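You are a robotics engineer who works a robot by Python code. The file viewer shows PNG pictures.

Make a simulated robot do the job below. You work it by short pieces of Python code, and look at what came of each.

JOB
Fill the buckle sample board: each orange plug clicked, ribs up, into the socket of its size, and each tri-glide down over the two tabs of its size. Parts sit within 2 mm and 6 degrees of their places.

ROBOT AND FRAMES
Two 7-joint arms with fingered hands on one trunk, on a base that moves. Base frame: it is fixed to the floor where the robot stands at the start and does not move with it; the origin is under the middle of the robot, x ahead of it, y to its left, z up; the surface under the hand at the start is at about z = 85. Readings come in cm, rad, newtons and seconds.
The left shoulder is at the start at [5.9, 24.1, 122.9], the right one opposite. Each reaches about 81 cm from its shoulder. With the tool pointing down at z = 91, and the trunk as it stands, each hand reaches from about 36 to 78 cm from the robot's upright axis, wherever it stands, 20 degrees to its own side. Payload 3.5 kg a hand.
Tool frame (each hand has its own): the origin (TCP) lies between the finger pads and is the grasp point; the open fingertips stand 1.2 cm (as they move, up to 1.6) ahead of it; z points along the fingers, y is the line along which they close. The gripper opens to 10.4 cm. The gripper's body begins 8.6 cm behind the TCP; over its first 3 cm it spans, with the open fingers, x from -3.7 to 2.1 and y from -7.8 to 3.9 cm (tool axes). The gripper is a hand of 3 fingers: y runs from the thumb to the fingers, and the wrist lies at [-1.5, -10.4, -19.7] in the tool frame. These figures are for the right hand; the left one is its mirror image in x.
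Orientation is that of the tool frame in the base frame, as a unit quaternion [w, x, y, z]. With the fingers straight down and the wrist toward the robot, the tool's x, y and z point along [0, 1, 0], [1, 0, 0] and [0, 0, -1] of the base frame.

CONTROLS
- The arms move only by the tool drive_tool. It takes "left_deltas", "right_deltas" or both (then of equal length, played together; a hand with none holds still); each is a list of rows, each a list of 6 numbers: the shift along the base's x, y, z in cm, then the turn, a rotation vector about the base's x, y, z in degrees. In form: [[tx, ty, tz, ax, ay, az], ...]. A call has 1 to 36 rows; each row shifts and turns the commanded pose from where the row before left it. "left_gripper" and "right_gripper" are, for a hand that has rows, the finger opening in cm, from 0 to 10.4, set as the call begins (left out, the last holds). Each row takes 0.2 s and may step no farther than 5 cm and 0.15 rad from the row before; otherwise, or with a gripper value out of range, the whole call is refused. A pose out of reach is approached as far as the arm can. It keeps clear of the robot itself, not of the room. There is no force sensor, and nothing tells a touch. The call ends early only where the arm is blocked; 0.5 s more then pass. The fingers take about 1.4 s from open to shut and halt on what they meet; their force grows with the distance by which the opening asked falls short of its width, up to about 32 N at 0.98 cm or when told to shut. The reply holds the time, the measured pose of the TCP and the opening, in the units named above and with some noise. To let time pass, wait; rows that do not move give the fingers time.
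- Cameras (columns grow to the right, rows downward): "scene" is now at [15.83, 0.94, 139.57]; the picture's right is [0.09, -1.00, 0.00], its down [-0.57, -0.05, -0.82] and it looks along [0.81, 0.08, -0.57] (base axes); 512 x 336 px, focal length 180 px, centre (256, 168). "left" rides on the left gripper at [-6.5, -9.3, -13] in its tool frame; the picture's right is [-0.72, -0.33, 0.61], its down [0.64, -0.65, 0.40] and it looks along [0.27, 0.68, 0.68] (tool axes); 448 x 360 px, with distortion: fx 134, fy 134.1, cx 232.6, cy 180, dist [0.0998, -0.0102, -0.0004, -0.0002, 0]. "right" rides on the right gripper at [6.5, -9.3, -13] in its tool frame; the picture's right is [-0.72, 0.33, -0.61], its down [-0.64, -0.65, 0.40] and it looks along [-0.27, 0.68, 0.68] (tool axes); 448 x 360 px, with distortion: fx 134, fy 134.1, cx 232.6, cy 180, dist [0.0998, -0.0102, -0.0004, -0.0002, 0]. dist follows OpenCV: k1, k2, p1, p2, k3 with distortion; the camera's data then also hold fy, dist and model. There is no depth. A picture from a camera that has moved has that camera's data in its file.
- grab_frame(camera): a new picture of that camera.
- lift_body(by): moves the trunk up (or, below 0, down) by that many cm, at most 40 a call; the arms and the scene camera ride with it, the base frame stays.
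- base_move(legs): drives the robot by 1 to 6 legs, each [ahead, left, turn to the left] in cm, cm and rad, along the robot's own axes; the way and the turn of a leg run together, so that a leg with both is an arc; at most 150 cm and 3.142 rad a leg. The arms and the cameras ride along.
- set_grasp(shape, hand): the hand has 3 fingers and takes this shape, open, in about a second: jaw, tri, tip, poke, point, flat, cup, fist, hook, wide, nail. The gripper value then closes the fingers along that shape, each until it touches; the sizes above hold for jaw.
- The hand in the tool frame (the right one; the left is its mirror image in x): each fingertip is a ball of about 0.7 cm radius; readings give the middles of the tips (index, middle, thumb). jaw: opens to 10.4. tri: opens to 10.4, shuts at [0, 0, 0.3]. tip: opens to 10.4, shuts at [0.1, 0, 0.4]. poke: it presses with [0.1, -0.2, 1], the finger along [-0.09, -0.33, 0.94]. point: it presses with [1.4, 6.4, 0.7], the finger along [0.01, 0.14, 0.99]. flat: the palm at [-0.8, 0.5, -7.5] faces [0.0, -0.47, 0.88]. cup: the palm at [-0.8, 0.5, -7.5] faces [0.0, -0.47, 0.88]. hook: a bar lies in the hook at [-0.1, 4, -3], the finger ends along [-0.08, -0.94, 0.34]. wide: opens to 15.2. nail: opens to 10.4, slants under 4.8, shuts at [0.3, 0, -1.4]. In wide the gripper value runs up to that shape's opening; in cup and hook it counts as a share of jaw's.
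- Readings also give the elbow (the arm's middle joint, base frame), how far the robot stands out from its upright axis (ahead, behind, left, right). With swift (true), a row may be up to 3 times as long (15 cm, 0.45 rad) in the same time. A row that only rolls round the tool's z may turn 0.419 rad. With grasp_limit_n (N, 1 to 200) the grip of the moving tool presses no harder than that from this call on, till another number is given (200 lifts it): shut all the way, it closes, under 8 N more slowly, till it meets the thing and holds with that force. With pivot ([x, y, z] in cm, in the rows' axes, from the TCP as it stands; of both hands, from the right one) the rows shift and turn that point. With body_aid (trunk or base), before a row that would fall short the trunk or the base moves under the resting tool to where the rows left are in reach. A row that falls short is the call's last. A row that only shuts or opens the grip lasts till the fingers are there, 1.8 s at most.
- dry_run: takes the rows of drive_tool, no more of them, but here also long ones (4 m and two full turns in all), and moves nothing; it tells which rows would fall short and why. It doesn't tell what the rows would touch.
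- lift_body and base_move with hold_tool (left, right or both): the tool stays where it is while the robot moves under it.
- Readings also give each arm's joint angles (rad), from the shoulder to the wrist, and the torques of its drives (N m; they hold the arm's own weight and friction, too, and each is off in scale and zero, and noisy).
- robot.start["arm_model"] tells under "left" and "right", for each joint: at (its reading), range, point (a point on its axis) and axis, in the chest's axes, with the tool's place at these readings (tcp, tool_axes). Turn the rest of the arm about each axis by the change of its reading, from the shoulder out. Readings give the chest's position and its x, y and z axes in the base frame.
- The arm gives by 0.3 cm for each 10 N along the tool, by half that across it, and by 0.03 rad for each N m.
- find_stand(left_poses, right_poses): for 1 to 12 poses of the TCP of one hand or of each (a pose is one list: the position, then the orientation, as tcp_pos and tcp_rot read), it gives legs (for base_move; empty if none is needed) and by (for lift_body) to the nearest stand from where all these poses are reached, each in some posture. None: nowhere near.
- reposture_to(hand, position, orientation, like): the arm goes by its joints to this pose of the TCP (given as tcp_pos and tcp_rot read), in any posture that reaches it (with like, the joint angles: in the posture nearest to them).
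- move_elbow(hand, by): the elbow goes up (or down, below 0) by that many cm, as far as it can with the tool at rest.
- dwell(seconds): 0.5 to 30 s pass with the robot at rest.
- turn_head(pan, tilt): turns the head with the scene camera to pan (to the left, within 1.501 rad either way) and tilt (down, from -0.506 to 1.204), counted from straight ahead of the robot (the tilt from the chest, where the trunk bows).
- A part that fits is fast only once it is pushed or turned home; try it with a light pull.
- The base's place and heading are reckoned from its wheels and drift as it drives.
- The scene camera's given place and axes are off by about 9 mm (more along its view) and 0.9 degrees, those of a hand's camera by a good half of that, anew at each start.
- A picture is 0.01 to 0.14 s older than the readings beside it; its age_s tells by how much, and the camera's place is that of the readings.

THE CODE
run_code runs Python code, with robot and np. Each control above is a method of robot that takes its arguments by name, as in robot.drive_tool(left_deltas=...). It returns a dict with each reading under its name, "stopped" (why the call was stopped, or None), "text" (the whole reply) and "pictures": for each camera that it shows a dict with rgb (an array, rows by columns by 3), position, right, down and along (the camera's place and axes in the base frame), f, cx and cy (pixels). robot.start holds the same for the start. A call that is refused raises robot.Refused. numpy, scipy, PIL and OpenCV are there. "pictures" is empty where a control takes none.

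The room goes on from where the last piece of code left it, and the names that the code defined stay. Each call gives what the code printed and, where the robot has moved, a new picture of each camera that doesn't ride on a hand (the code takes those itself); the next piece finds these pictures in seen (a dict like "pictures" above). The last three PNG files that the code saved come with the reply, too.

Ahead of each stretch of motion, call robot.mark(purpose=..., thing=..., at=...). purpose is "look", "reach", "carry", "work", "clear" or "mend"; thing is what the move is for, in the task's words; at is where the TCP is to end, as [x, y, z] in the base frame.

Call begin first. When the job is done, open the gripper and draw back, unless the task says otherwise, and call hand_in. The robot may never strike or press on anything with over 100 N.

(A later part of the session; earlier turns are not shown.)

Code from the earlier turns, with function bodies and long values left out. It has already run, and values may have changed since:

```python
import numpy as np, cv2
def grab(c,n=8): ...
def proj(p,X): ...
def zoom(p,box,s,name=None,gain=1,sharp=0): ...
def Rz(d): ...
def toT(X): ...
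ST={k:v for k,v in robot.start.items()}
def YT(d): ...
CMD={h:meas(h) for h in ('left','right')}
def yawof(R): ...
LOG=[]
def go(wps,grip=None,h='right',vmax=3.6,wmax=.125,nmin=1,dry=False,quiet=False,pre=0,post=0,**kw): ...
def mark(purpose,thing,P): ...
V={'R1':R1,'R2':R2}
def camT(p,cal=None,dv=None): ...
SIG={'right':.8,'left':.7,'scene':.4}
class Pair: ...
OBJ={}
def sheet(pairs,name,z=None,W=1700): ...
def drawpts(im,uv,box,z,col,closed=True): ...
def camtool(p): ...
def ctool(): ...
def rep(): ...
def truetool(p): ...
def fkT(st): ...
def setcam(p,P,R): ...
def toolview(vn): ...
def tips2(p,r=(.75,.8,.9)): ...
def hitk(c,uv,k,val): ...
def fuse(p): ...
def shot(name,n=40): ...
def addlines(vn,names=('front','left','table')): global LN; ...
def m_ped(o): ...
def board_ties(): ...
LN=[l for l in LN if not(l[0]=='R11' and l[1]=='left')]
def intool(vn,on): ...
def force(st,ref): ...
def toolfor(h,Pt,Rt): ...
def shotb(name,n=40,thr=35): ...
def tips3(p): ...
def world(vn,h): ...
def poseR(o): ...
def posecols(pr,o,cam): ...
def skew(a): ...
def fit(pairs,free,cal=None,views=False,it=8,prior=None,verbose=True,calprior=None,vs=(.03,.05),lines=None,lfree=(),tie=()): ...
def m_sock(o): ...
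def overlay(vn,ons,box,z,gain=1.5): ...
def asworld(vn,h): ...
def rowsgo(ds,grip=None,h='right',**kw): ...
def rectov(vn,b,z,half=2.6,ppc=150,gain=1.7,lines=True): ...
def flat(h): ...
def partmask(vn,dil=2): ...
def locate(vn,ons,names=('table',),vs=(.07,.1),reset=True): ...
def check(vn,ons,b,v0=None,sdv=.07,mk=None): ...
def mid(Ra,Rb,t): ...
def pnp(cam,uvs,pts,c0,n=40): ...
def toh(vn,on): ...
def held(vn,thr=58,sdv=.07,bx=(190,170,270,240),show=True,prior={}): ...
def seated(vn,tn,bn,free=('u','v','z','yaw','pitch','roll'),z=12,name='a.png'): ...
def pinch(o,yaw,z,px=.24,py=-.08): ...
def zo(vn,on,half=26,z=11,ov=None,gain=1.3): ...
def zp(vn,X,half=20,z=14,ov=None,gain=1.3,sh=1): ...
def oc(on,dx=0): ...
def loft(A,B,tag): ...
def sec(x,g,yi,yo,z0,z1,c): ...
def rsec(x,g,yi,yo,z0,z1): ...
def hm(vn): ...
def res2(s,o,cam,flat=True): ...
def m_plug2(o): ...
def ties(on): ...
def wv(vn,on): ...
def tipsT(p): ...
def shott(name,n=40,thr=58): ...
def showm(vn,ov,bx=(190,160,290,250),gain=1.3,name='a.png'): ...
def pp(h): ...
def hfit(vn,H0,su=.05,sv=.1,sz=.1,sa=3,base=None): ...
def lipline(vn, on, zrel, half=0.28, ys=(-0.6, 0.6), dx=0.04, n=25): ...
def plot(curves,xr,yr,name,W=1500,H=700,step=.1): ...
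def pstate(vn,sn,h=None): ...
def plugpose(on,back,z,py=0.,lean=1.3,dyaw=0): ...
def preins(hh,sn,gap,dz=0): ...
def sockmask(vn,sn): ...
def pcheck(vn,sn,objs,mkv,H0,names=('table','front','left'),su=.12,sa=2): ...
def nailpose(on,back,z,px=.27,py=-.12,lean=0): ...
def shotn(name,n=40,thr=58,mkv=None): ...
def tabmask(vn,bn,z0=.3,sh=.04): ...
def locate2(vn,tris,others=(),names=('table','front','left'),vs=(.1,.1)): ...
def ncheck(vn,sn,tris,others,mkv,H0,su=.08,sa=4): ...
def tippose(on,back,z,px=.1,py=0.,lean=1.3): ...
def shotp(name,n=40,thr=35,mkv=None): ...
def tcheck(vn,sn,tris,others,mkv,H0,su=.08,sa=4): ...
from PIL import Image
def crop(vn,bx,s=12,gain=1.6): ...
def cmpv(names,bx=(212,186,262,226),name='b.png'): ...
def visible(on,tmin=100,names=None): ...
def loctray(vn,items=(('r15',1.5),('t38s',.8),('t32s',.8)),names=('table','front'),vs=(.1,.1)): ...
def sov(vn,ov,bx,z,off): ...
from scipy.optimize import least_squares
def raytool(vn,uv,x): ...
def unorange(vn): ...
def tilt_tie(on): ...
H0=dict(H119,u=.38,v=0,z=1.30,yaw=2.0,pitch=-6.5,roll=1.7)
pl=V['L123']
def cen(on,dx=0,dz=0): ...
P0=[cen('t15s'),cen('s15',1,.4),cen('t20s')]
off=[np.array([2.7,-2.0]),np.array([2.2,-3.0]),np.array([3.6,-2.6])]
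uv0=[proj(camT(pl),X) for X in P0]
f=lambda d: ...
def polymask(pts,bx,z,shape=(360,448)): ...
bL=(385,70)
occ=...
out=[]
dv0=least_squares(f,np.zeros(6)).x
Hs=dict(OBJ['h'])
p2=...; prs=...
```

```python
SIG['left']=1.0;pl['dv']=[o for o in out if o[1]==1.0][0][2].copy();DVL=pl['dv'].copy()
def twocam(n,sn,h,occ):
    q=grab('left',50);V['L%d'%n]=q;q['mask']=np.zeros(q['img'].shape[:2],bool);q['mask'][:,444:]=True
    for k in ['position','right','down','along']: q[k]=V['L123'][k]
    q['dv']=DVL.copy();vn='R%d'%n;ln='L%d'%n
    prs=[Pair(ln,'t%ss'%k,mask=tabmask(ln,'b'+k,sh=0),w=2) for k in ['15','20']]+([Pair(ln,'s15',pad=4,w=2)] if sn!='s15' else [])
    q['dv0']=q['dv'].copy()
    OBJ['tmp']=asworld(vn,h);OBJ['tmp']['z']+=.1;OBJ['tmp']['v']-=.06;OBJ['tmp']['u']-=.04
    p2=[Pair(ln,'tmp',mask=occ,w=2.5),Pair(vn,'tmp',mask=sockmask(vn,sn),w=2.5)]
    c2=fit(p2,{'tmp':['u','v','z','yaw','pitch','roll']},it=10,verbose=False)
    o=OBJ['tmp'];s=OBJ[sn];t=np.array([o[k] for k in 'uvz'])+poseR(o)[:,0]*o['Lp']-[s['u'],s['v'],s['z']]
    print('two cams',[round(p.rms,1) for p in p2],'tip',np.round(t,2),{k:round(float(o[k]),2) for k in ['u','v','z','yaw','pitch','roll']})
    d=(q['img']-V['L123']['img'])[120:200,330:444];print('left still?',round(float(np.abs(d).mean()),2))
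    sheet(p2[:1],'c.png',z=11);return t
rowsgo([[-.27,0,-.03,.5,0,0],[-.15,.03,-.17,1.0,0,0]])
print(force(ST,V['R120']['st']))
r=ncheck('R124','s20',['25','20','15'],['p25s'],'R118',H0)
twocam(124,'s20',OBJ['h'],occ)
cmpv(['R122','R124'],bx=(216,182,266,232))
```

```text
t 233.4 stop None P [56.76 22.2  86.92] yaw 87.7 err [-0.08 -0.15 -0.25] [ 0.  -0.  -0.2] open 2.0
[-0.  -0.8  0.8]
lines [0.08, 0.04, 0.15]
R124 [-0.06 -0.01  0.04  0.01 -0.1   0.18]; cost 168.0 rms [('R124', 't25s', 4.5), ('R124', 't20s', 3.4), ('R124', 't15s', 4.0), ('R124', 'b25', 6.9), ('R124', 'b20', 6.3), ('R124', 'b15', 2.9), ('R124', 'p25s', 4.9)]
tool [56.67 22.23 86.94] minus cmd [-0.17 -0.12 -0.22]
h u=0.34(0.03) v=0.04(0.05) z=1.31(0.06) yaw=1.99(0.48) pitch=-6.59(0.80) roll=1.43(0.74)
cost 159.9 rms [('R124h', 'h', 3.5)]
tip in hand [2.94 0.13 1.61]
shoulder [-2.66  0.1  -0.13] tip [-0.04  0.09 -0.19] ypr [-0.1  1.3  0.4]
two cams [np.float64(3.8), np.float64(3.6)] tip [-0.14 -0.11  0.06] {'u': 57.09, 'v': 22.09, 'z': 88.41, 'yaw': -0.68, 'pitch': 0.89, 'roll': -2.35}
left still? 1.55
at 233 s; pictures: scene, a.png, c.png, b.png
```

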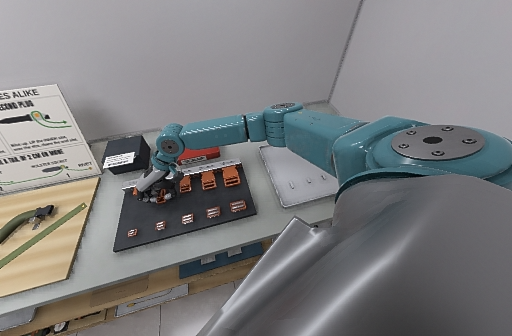

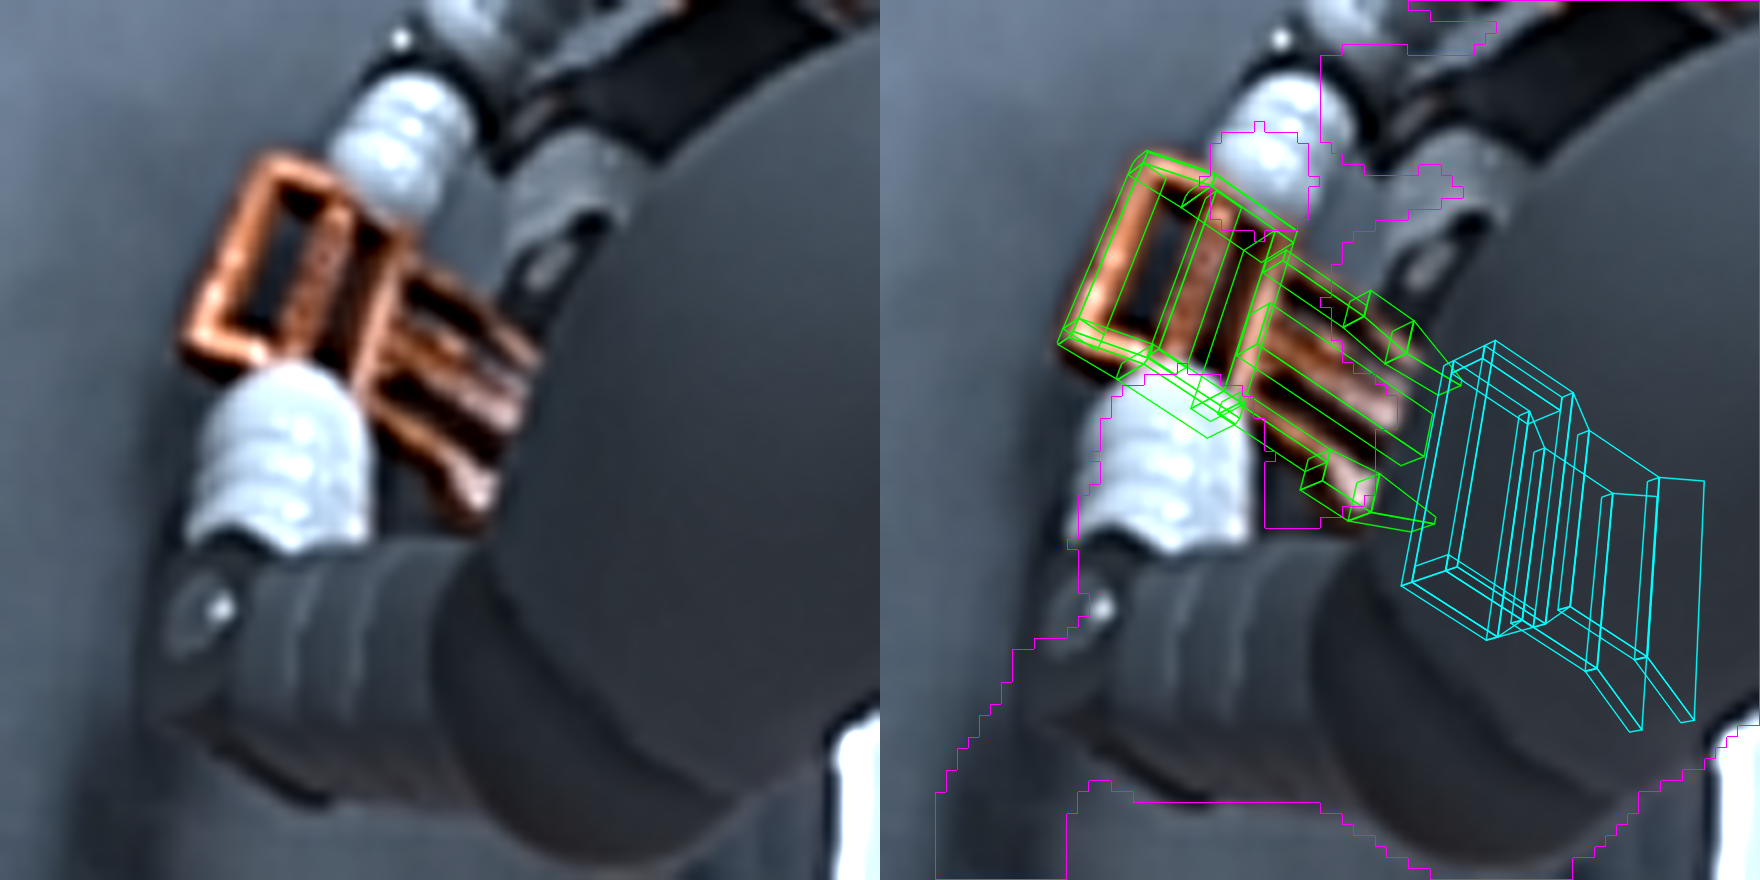

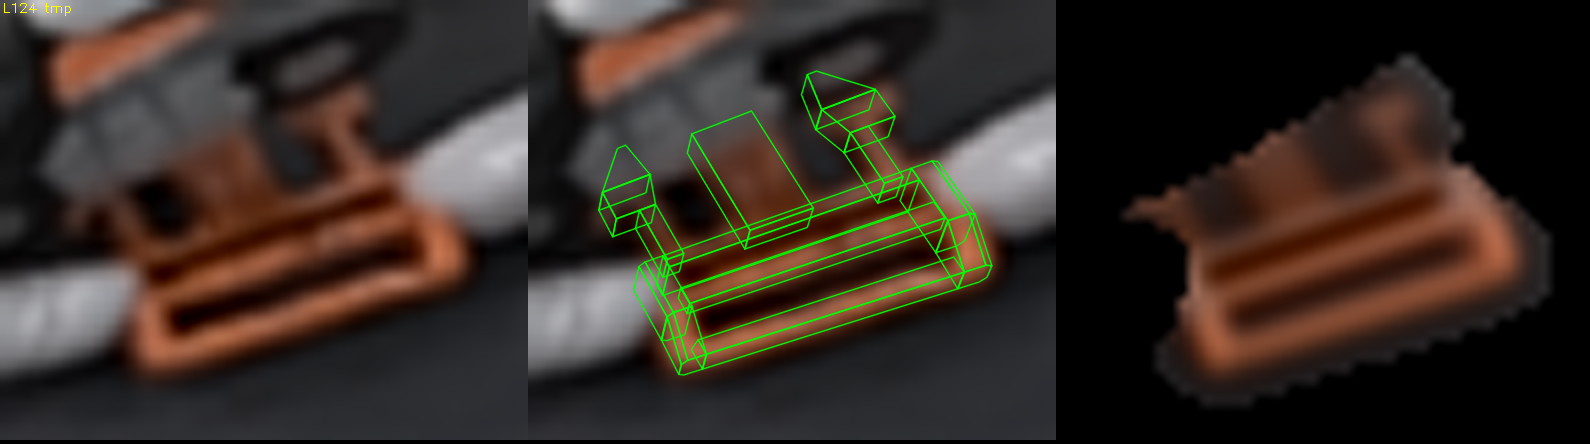

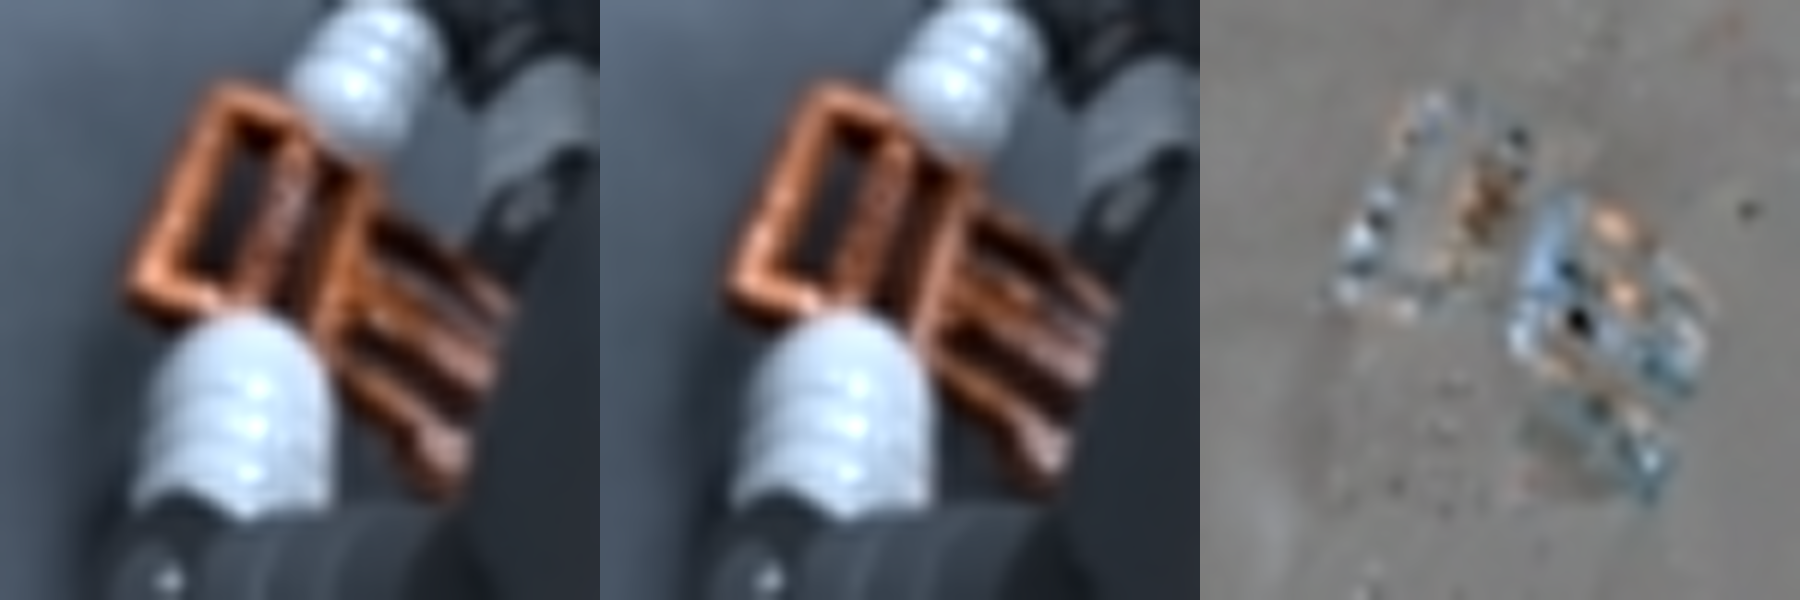

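```python
rowsgo([[.15,0.03,0],[.18,0,0],[.17,0,0]])
print(force(ST,V['R120']['st']))
r=ncheck('R125','s20',['25','20','15'],['p25s'],'R118',H0)
twocam(125,'s20',OBJ['h'],occ)
cmpv(['R124','R125'],bx=(216,182,266,232))
```

```text
t 234.3 stop None P [57.09 22.14 87.02] yaw 88.0 err [-0.25 -0.24 -0.15] [0.  0.1 0.1] open 2.01
[-0.4 -0.8  0.9]
lines [0.08, 0.05, 0.13]
R125 [-0.07  0.02  0.08 -0.02  0.01  0.16]; cost 199.5 rms [('R125', 't25s', 5.4), ('R125', 't20s', 3.8), ('R125', 't15s', 4.0), ('R125', 'b25', 5.6), ('R125', 'b20', 5.9), ('R125', 'b15', 3.1), ('R125', 'p25s', 3.9)]
tool [57.07 22.21 86.98] minus cmd [-0.27 -0.17 -0.19]
h u=0.30(0.03) v=-0.02(0.05) z=1.36(0.05) yaw=1.87(0.46) pitch=-4.72(0.78) roll=1.33(0.78)
cost 188.7 rms [('R125h', 'h', 3.8)]
tip in hand [2.9  0.07 1.58]
shoulder [-2.29  0.02 -0.02] tip [ 0.32  0.01 -0.17] ypr [-0.2  3.2  0.3]
two cams [np.float64(3.5), np.float64(3.9)] tip [ 0.29 -0.05 -0.07] {'u': 57.52, 'v': 22.14, 'z': 88.36, 'yaw': -0.34, 'pitch': 2.46, 'roll': -1.27}
left still? 1.33
at 234 s; pictures: scene, a.png, c.png, b.png
```

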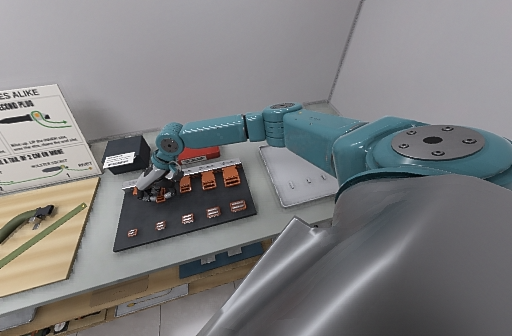

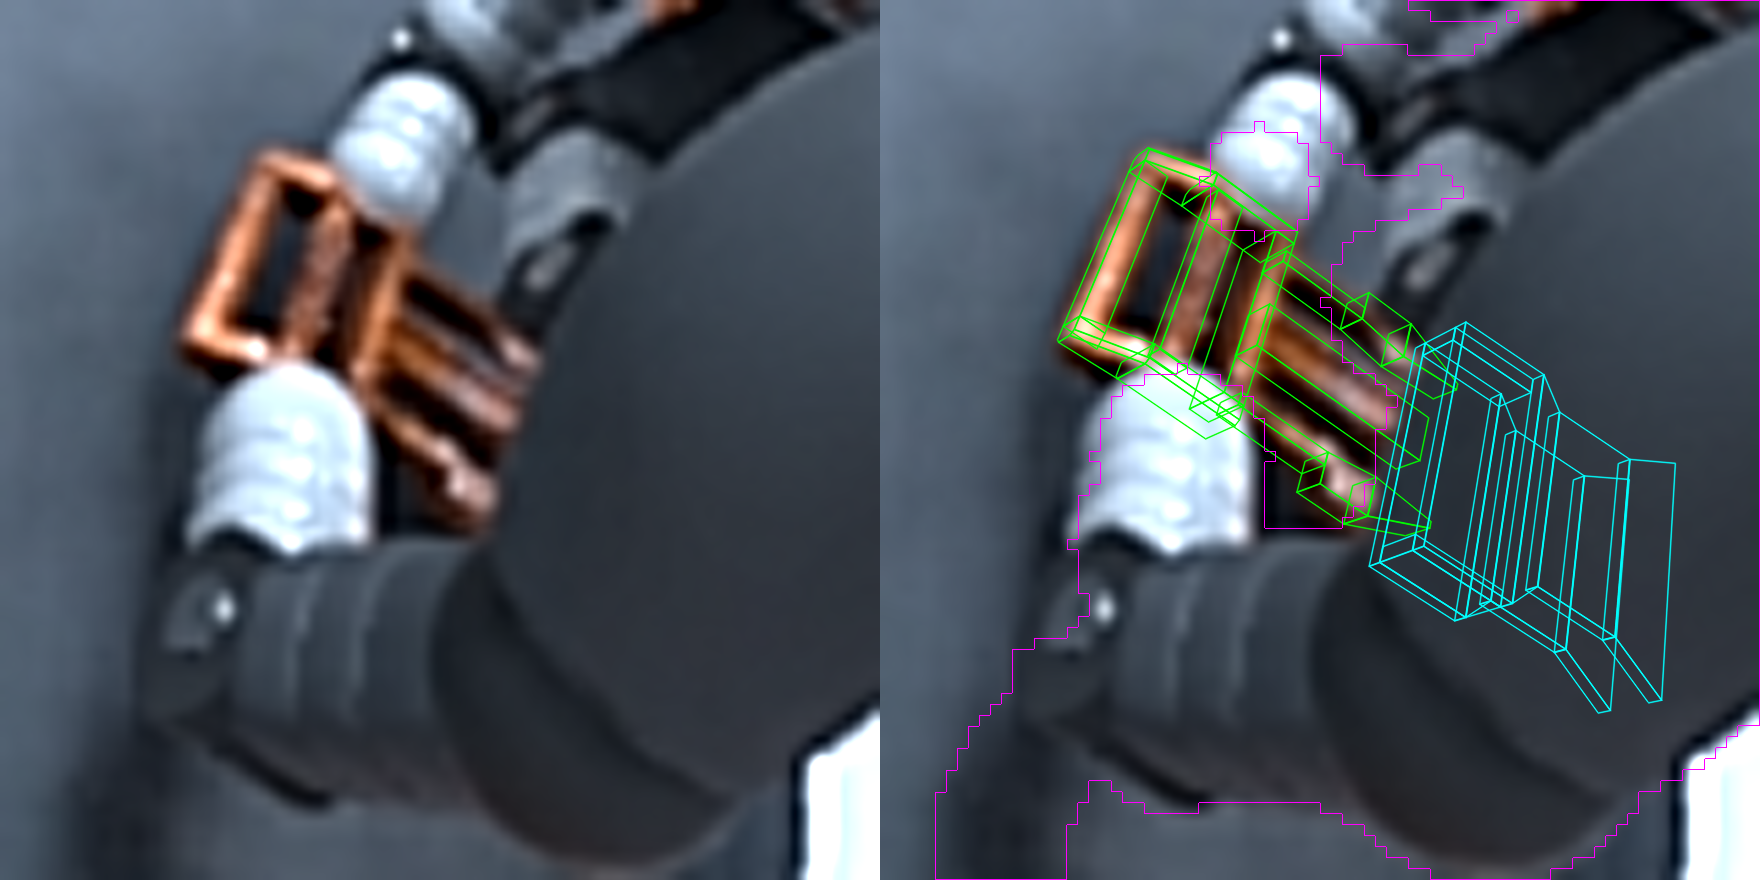

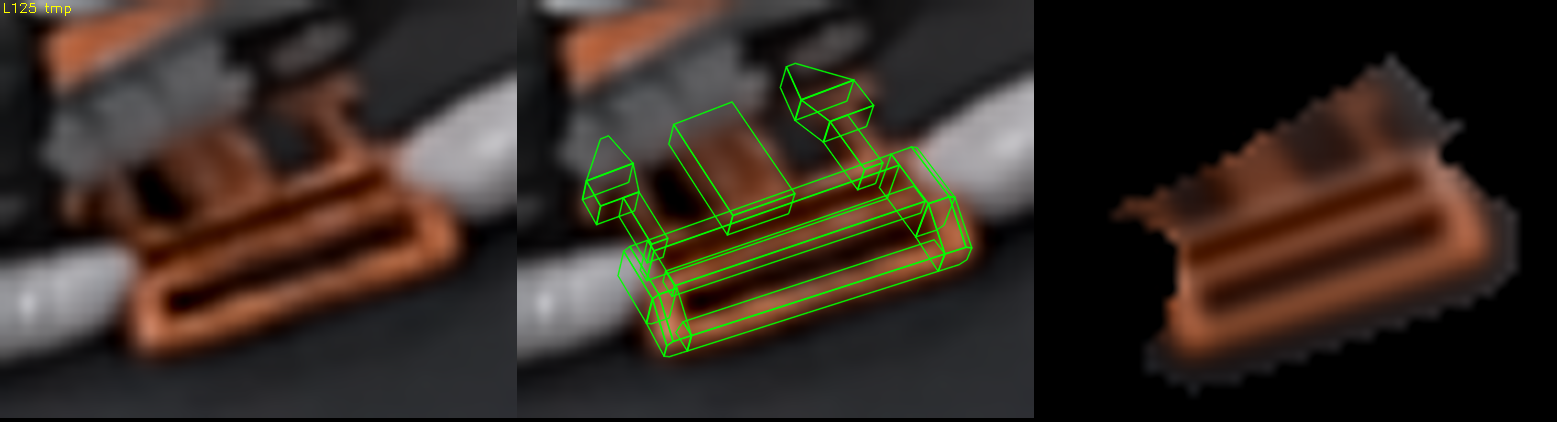

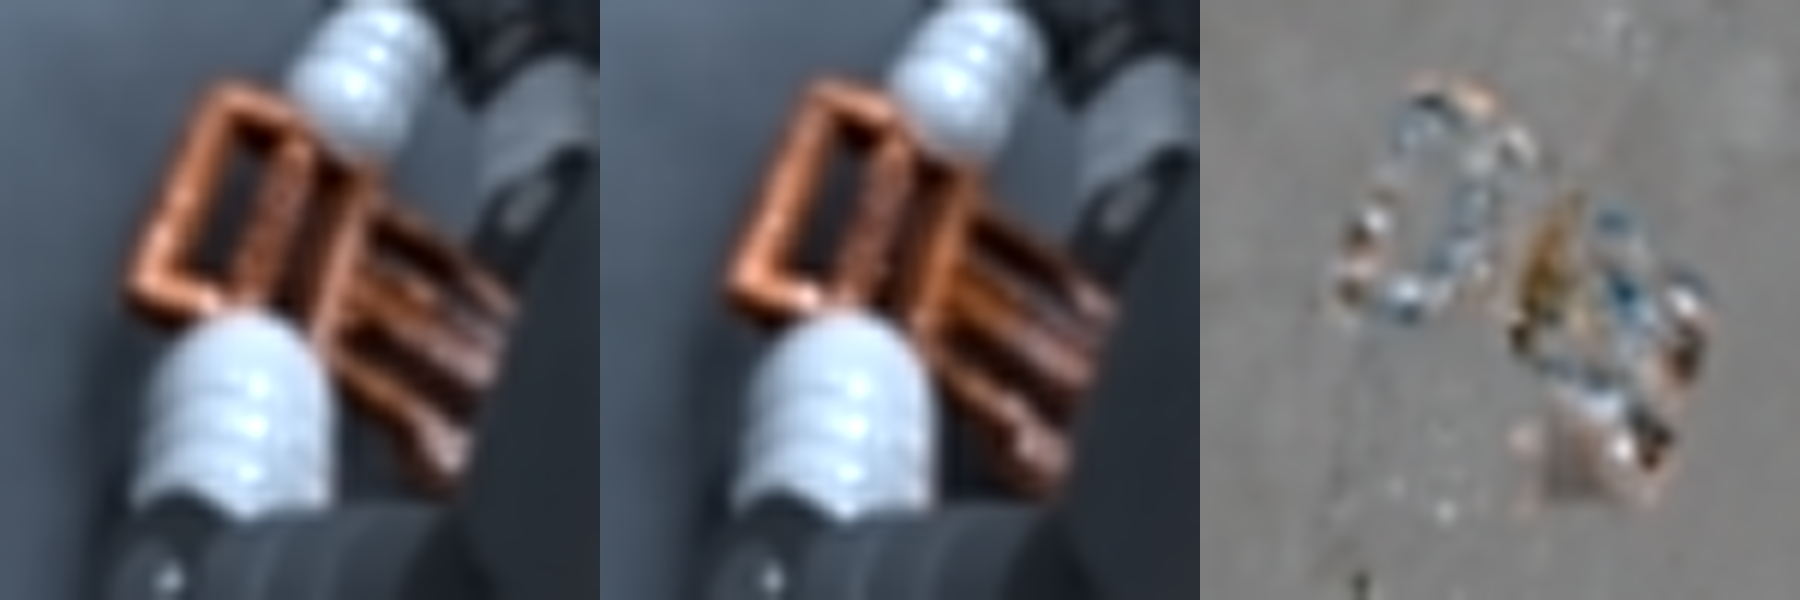

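```python
mark('work','20 mm plug',CMD['right'][0]+np.array([2.85,0,-.03]))
rowsgo([[.3,0,-.02],[.4,0,-.01],[.3,0,0]])
print(force(ST,V['R120']['st']))
rowsgo([[.3,0,0],[.45,0,0],[.45,0,0],[.4,0,0],[.25,0,0]],grip=0,grasp_limit_n=11)
print(force(ST,V['R120']['st']))
r=ncheck('R126','s20',['25','20','15'],['p25s'],'R118',H0,su=.2)
print('rigid',end=' ');pstate('R126','s20',H0)
cmpv(['R125','R126'],bx=(216,182,266,232))
q=grab('left',40);V['L126']=q;Image.fromarray(zoom(q,(380,65,448,125),14,None,1.6,1)).save('c.png')
```

```text
t 235.3 stop None P [58.18 22.36 87.11] yaw 88.0 err [-0.16 -0.01 -0.03] [0.  0.1 0.1] open 2.01
[-2.8 -0.5  0.3]
t 236.5 stop None P [59.55 22.25 87.07] yaw 88.1 err [-0.64 -0.12 -0.07] [-0.2  0.1  0.2] open 1.98
[-8.5 -0.7  0.3]
lines [0.07, 0.07, 0.18]
R126 [-0.07  0.02  0.06  0.11  0.05  0.28]; cost 216.8 rms [('R126', 't25s', 4.8), ('R126', 't20s', 4.4), ('R126', 't15s', 3.5), ('R126', 'b25', 7.3), ('R126', 'b20', 5.5), ('R126', 'b15', 2.9), ('R126', 'p25s', 4.4)]
tool [59.51 22.28 86.91] minus cmd [-0.68 -0.1  -0.22]
h u=0.16(0.03) v=0.02(0.06) z=1.35(0.07) yaw=2.63(0.54) pitch=-3.92(1.97) roll=1.97(0.93)
cost 80.7 rms [('R126h', 'h', 3.3)]
tip in hand [2.77 0.14 1.53]
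shoulder [ 0.02  0.14 -0.1 ] tip [ 2.62  0.17 -0.29] ypr [0.7 4.2 1.1]
rigid shoulder [ 0.22  0.11 -0.17] tip [ 2.84  0.12 -0.24] ypr [0.1 1.6 0.8]
at 236 s; pictures: scene, a.png, b.png, c.png
```

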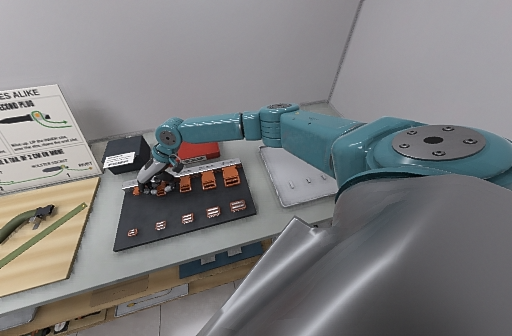

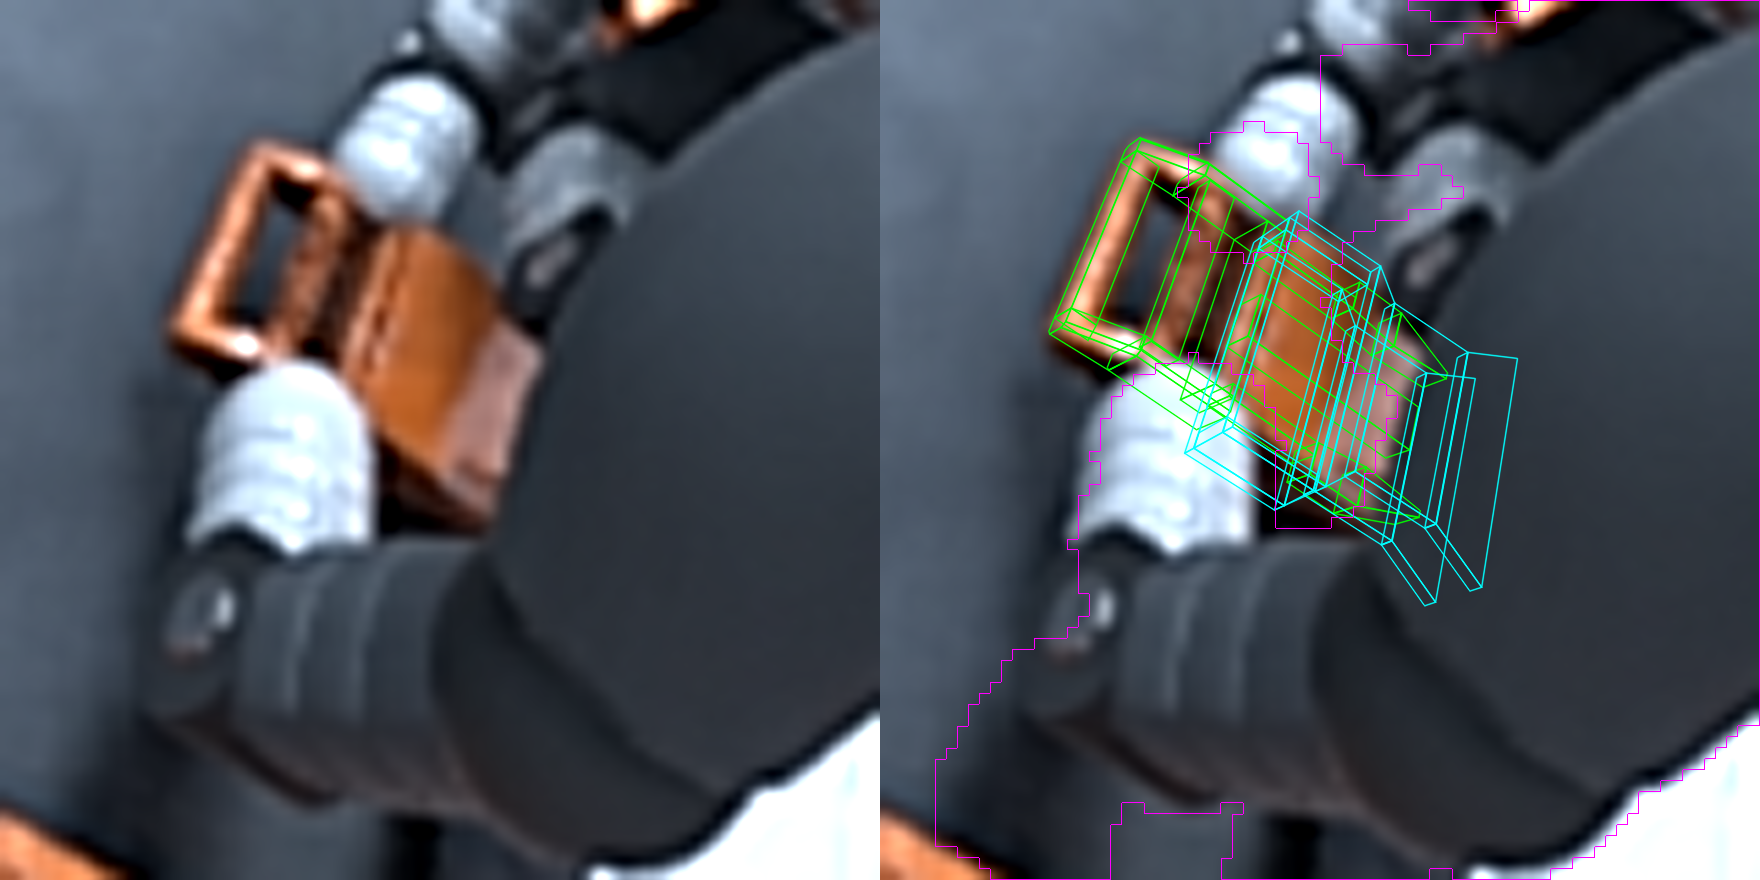

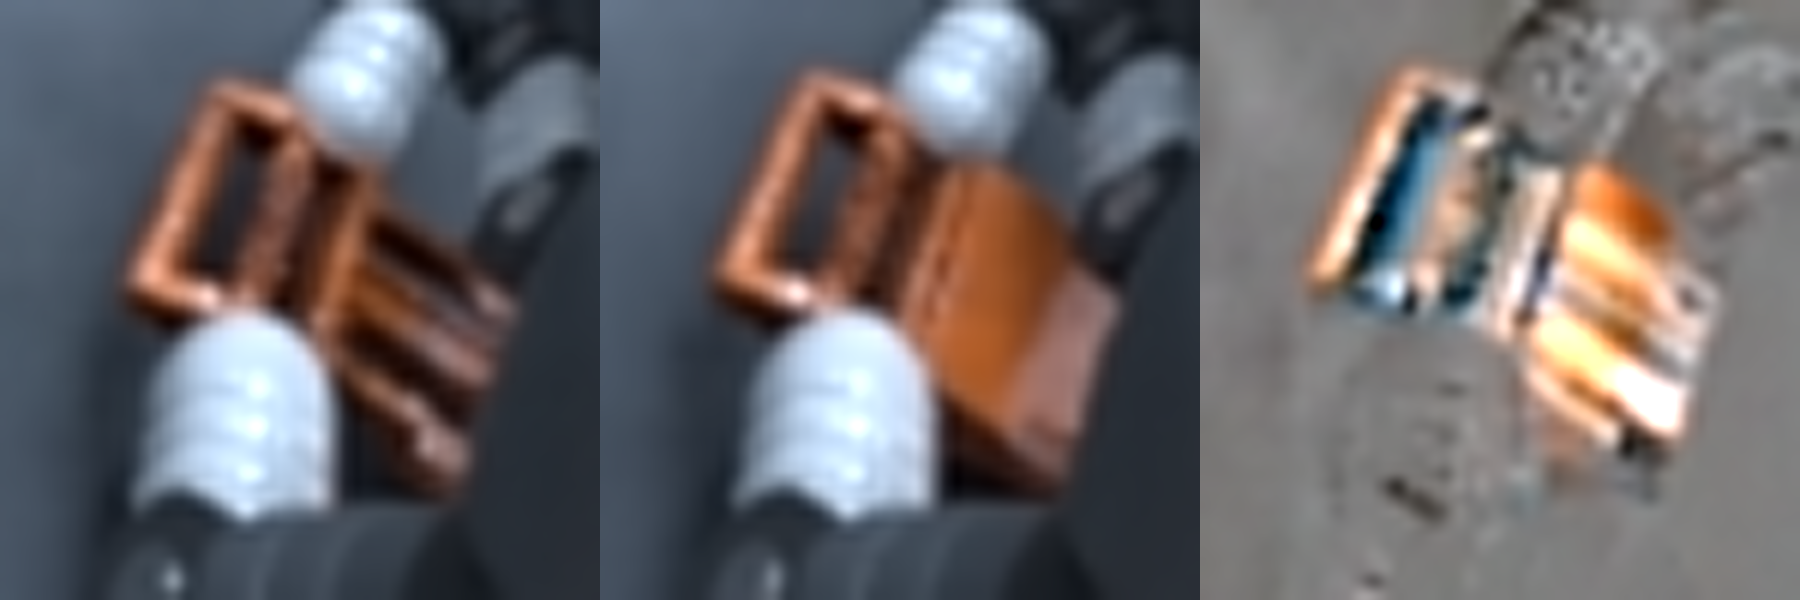

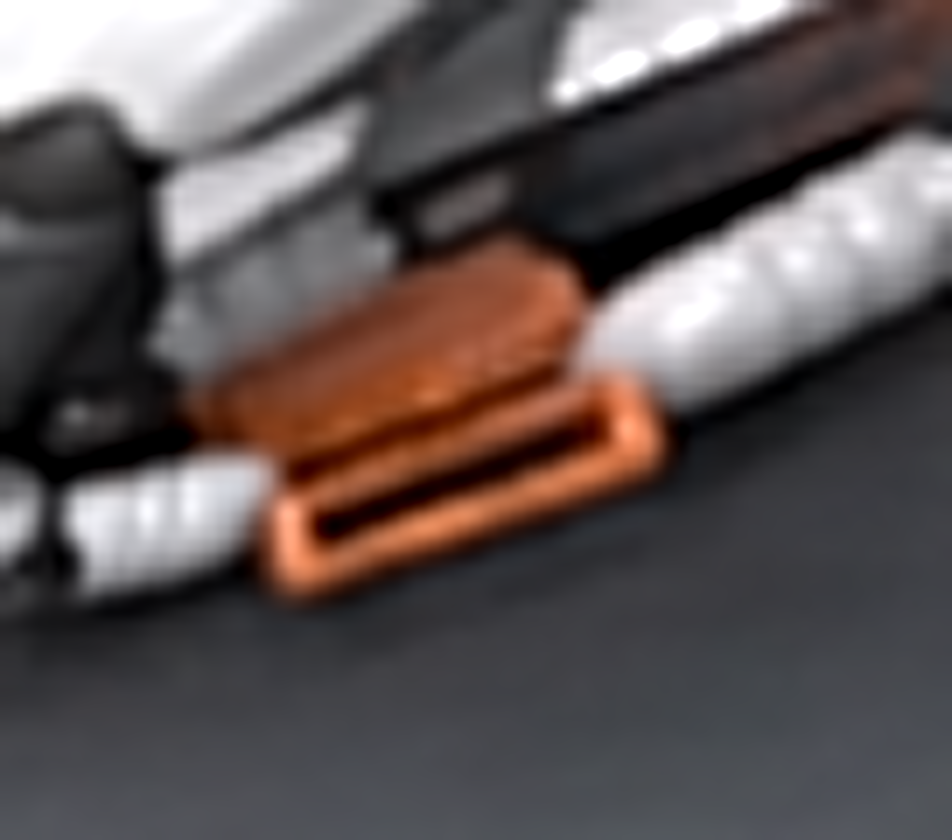

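```python
mark('work','20 mm plug',CMD['right'][0]+np.array([-1.35,0,0]))
rowsgo([[-.5,0,0],[-.5,0,0],[-.35,0,0]])
print(force(ST,V['R122']['st']))
p=shotn('R127',thr=35,mkv='R118');locate2('R127',['25','20','15'],['p25s'])
cmpv(['R126','R127'],bx=(216,182,266,232))
q=grab('left',40);V['L127']=q;Image.fromarray(np.hstack([zoom(V['L126'],(380,65,448,125),12,None,1.6,1),zoom(q,(380,65,448,125),12,None,1.6,1)])).save('c.png')
```

```text
t 237.4 stop None P [59.14 22.12 87.09] yaw 87.5 err [ 0.3  -0.26 -0.05] [ 0.1 -0.2 -0.4] open 1.99
[ 7.4  2.8 -1. ]
lines [0.08, 0.04, 0.17]
R127 [-0.08 -0.01  0.08  0.06  0.03  0.24]; cost 227.0 rms [('R127', 't25s', 5.2), ('R127', 't20s', 4.0), ('R127', 't15s', 4.0), ('R127', 'b25', 7.0), ('R127', 'b20', 5.4), ('R127', 'b15', 3.2), ('R127', 'p25s', 4.3)]
tool [59.1  22.21 86.96] minus cmd [ 0.26 -0.17 -0.18]
at 237 s; pictures: scene, b.png, c.png
```

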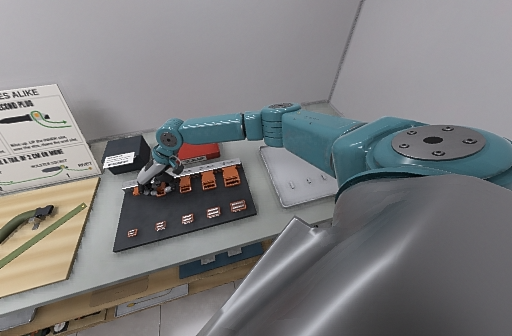

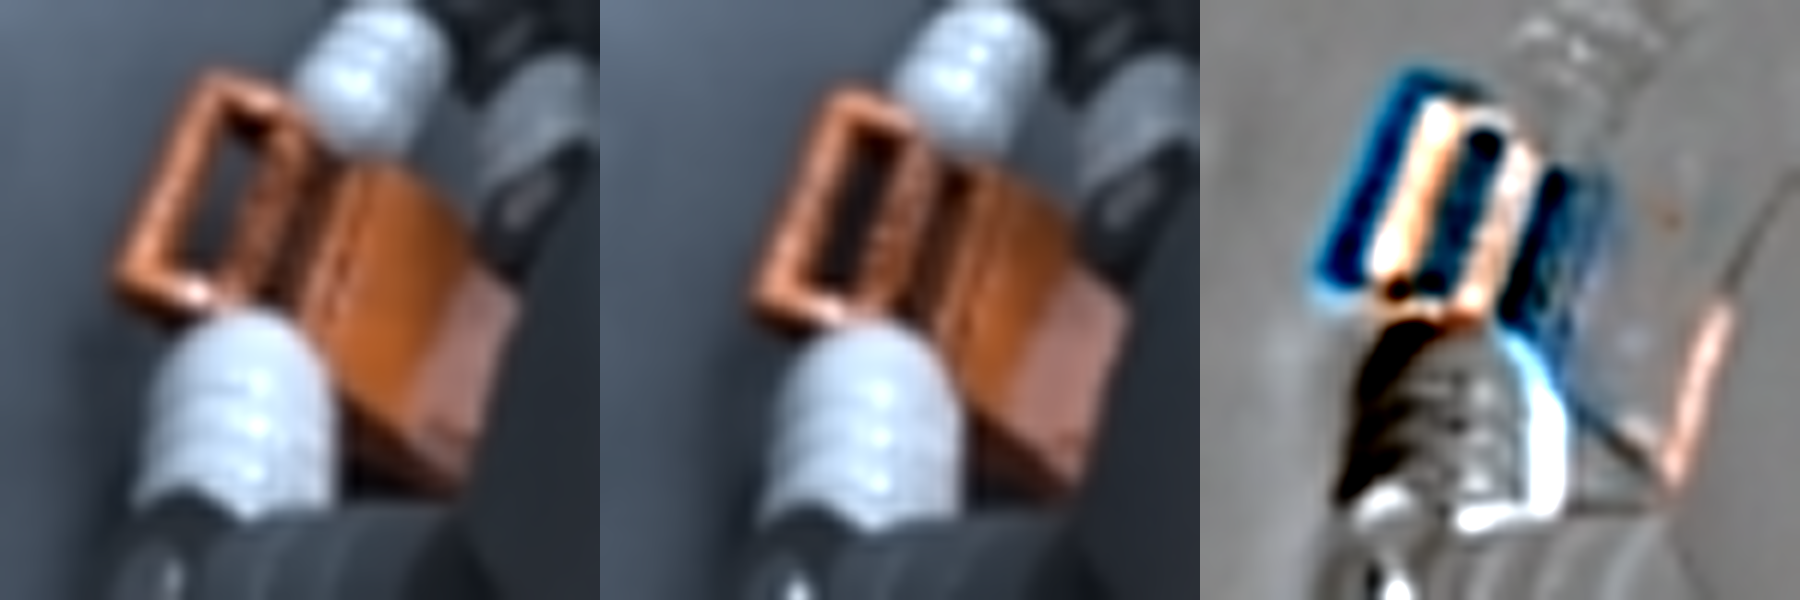

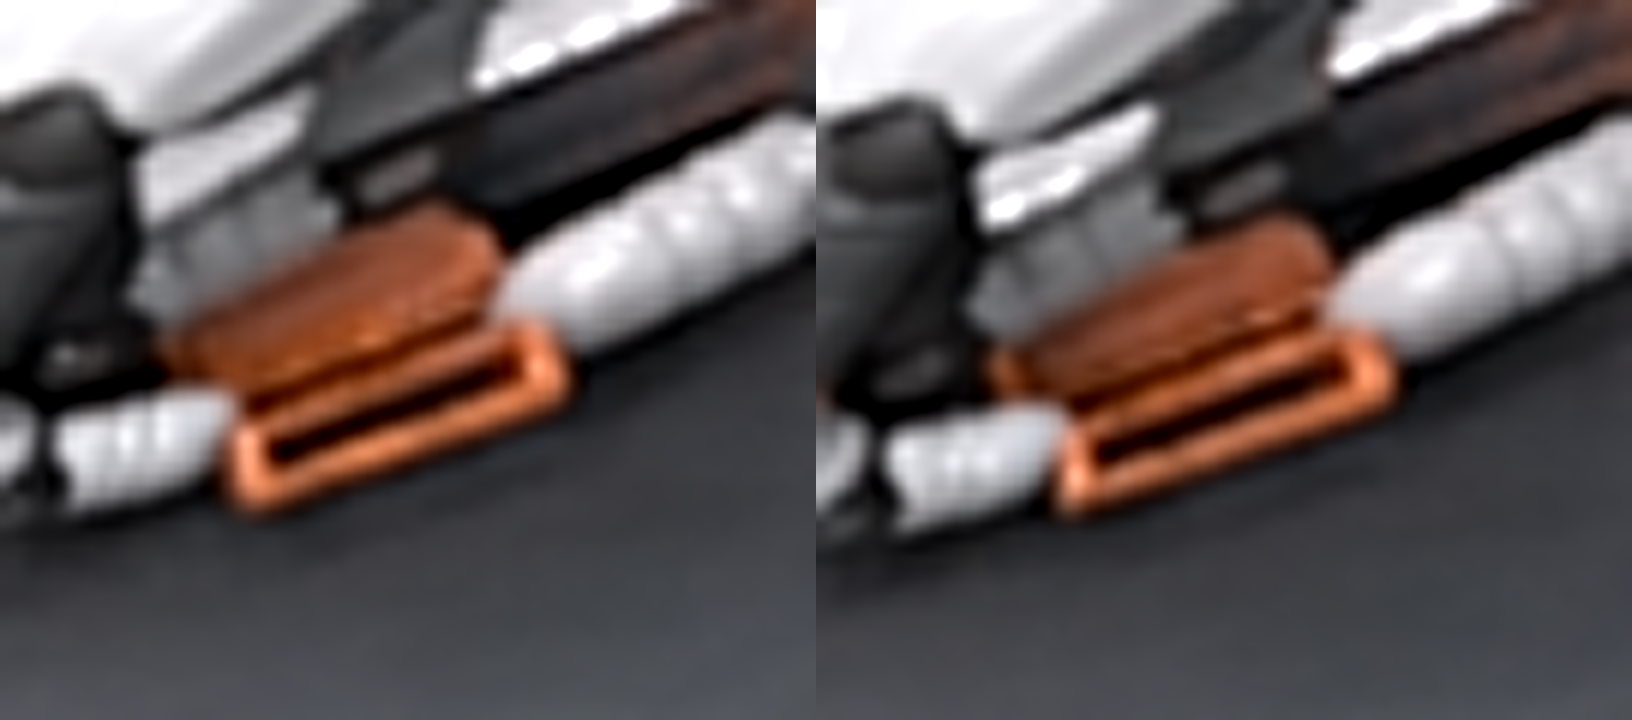

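```python
OBJ['p20s']=dict(OBJ['p20_0'],u=OBJ['s20']['u']-.03,v=OBJ['s20']['v'],z=OBJ['s20']['z'],yaw=-.28,pitch=0,roll=0)
mark('clear','20 mm plug',CMD['right'][0]+np.array([-1,0,3.2]))
rowsgo([[.35,0,0],[0,0,0],[0,0,0],[0,0,0],[-.15,0,.4],[-.4,0,1.1],[-.8,-.3,1.7]],grip=3.35,grasp_limit_n=200)
p=shotn('R128',thr=35)
locate2('R128',['25','20','15'],['p25s'])
q=grab('left',40);V['L128']=q
Image.fromarray(np.hstack([zoom(p,(170,150,320,330),5,None,1.5,.7),cv2.resize(zoom(q,(380,65,448,125),15,None,1.6,1),(1020,900))])).save('a.png')
el=[(round(float(toT(s['right_elbow'])[1]),1),np.round(toT(s['right_elbow']),1).tolist(),np.round(c[0],1).tolist(),round(yawof(c[1]))) for c,s in LOG if 'right_elbow' in s]
el.sort();
seen_=set()
for e in el:
    k=(round(e[2][0]/3),round(e[2][1]/3),round(e[3]/20))
    if k not in seen_ and e[2][1]<-15: seen_.add(k);print(e)
```

```text
t 239.1 stop None P [57.73 21.99 90.29] yaw 87.8 err [-0.11 -0.09 -0.05] [-0.  -0.1 -0.1] open 3.44
lines [0.09, 0.05, 0.12]
R128 [-0.08 -0.06  0.08  0.07  0.05  0.19]; cost 118.7 rms [('R128', 't25s', 4.8), ('R128', 't20s', 3.1), ('R128', 't15s', 3.6), ('R128', 'b25', 4.5), ('R128', 'b20', 6.1), ('R128', 'b15', 2.6), ('R128', 'p25s', 4.2)]
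tool [57.64 22.01 90.25] minus cmd [-0.19 -0.07 -0.09]
(-46.8, [32.2, -46.8, 126.2], [51.6, -38.5, 87.6], 90)
(-46.0, [31.3, -46.0, 130.9], [51.6, -38.9, 85.6], 1)
(-45.3, [36.6, -45.3, 126.1], [48.2, -21.9, 84.9], 89)
(-45.3, [37.1, -45.3, 127.2], [49.5, -19.4, 87.8], 85)
(-45.2, [36.1, -45.2, 127.7], [49.8, -20.3, 89.0], 89)
(-45.2, [36.8, -45.2, 124.8], [47.1, -23.9, 87.2], 123)
(-45.0, [38.0, -45.0, 124.3], [47.7, -23.6, 88.4], 131)
(-44.9, [37.5, -44.9, 126.0], [48.5, -20.6, 86.6], 98)
(-44.7, [38.8, -44.7, 124.0], [49.8, -23.3, 87.9], 123)
(-44.7, [39.1, -44.7, 122.4], [56.7, -21.0, 88.3], 96)
(-44.2, [39.7, -44.2, 125.7], [51.6, -38.3, 85.7], 122)
(-43.4, [41.2, -43.4, 123.2], [65.8, -22.5, 87.2], 12)
(-43.1, [41.1, -43.1, 127.8], [65.5, -48.1, 84.7], -42)
(-43.1, [41.9, -43.1, 124.6], [51.1, -37.2, 86.5], 178)
(-43.0, [32.4, -43.0, 108.2], [58.0, -25.0, 92.0], 88)
(-42.9, [42.3, -42.9, 123.9], [51.3, -37.8, 85.6], 178)
(-42.7, [42.6, -42.7, 123.7], [53.4, -43.5, 86.2], 171)
(-41.5, [42.9, -41.5, 115.8], [60.7, -40.4, 88.0], 135)
(-41.4, [44.5, -41.4, 121.8], [54.8, -31.8, 88.8], -151)
(-40.8, [43.6, -40.8, 115.9], [61.0, -41.0, 89.0], 142)
(-40.2, [46.2, -40.2, 120.5], [61.9, -34.1, 88.6], 141)
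at 239 s; pictures: scene, a.png
```

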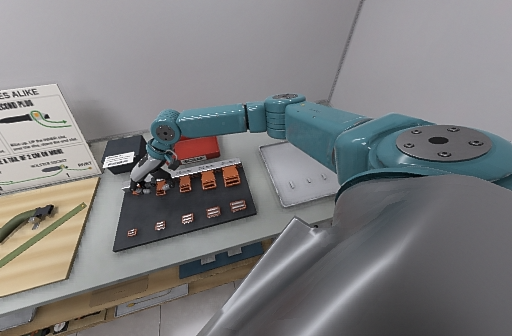

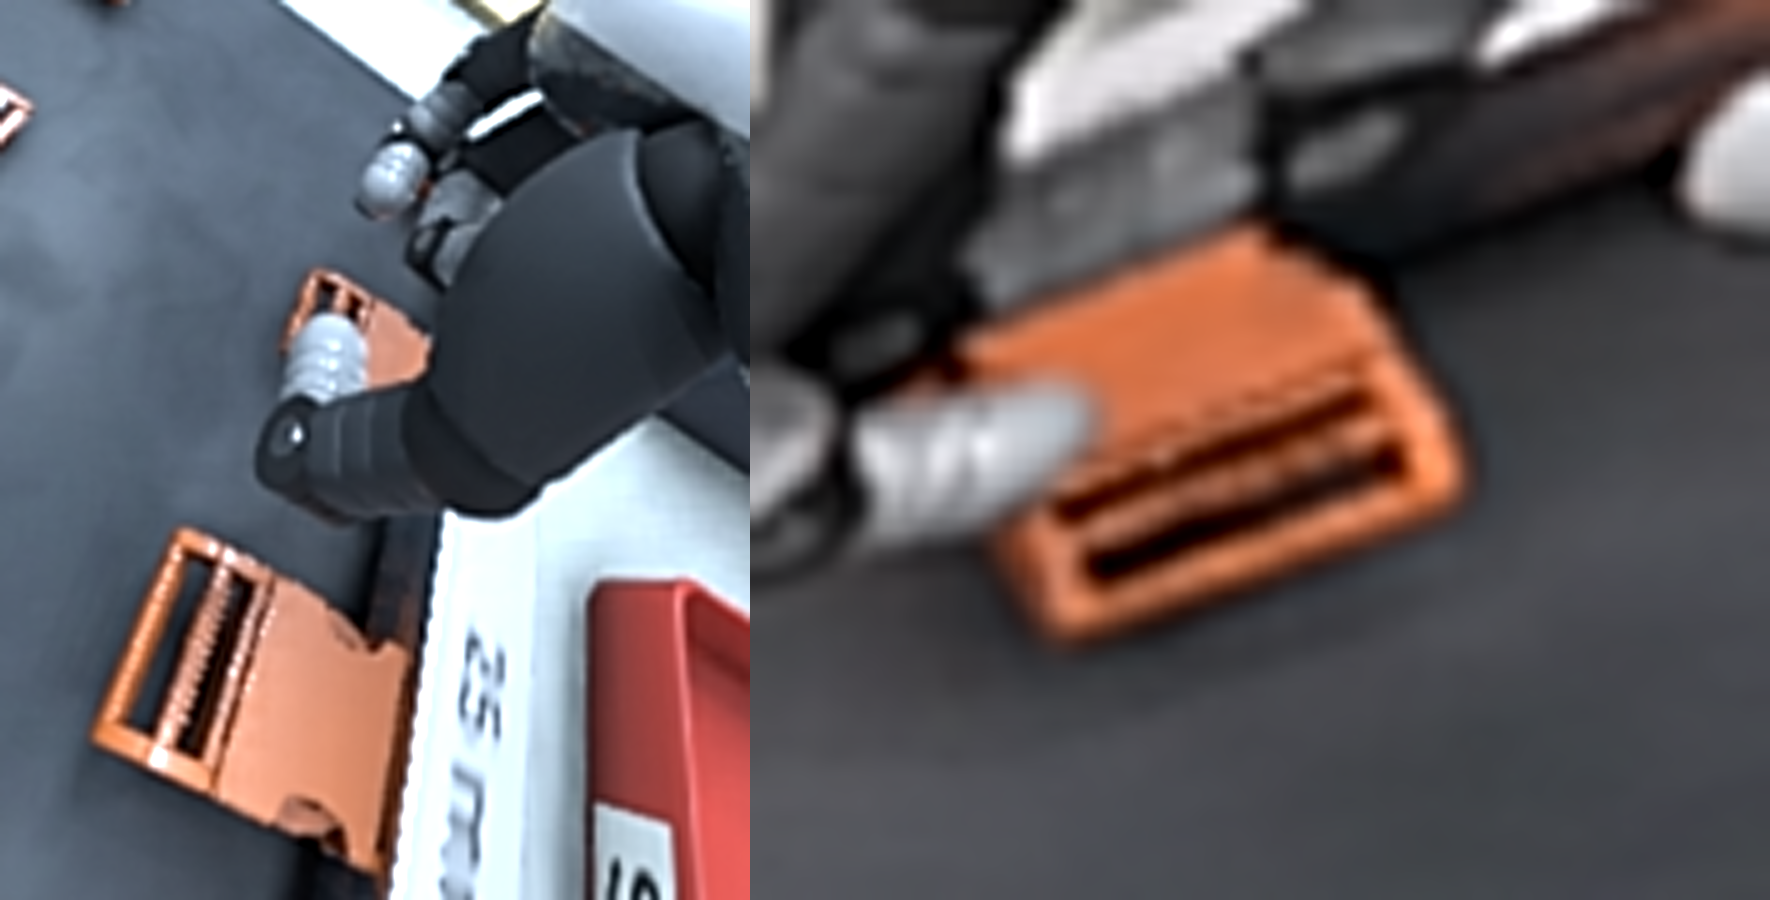

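```python
o=OBJ['p15'];ax=Rz(o['yaw'])[:,0];Rl=YT(o['yaw']+180)
Pl=np.array([o['u'],o['v'],0])+.3*ax-Rl@np.array([.15,-.12,0]);Pl[2]=84.8;print(Pl)
Ph=Pl+[0,0,.95]
wps=[(np.array([55.0,8,92]),YT(105)),(np.array([55,-20,91.5]),YT(158)),(Ph+[0,2.5,2.6],YT(199)),(Ph,Rl)]
go(wps,dry=True)
mark('reach','15 mm plug',Pl)
go(wps,grip=4.45,post=1)
print(ST['right_fingertips'],np.round(toT(ST['right_elbow']),1))
p=shotn('R129');unorange('R129')
prs=locate('R129',['p15'],names=('table',))
hh=toh('R129','p15');print({k:round(float(hh[k]),2) for k in ['u','v','z','yaw','pitch','roll']})
Image.fromarray(np.hstack([zoom(p,(0,0,448,360),2,None,1.1),overlay('R129',[('p15',(0,255,0))],(195,170,285,260),8,1.2)[:720]])).save('a.png')
```

```text
[ 55.87848993 -47.58840317  84.8       ]
22 right hand would fall short: row 19, 20, 21, 22 (row 19: joint 7 at its end (1 is at the shoulder); short by 0.9 cm and 0.017 rad; another posture of the arm reaches the last pose; with body_aid the robot looks for a place from which the rows are in reach)
right fingertips at the last pose, as now bent (base frame): [[66.3, -29.3, 87.1], [67.7, -26.7, 90.4], [69.9, -26.0, 87.1]]
t 244.5 stop None P [ 55.51 -41.14  89.44] yaw -168.8 err [-0.36  6.45  3.69] [  0.2  -0.2 -11.9] open 4.4
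[[0.07, 2.88, -1.44], [-0.9, -0.42, -4.81], [0.1, -2.94, -1.45]] [ 42.  -43.4 123.7]
lines [0.04]
R129 [-0.01  0.06 -0.06 -0.02  0.04 -0.08]; cost 19.2 rms [('R129', 'p15', 3.0)]
tool [ 55.67 -41.05  89.49] minus cmd [-0.21  6.53  3.74]
{'u': -6.65, 'v': 1.23, 'z': -3.69, 'yaw': -78.14, 'pitch': 3.68, 'roll': -0.25}
at 244 s; pictures: scene, a.png
```

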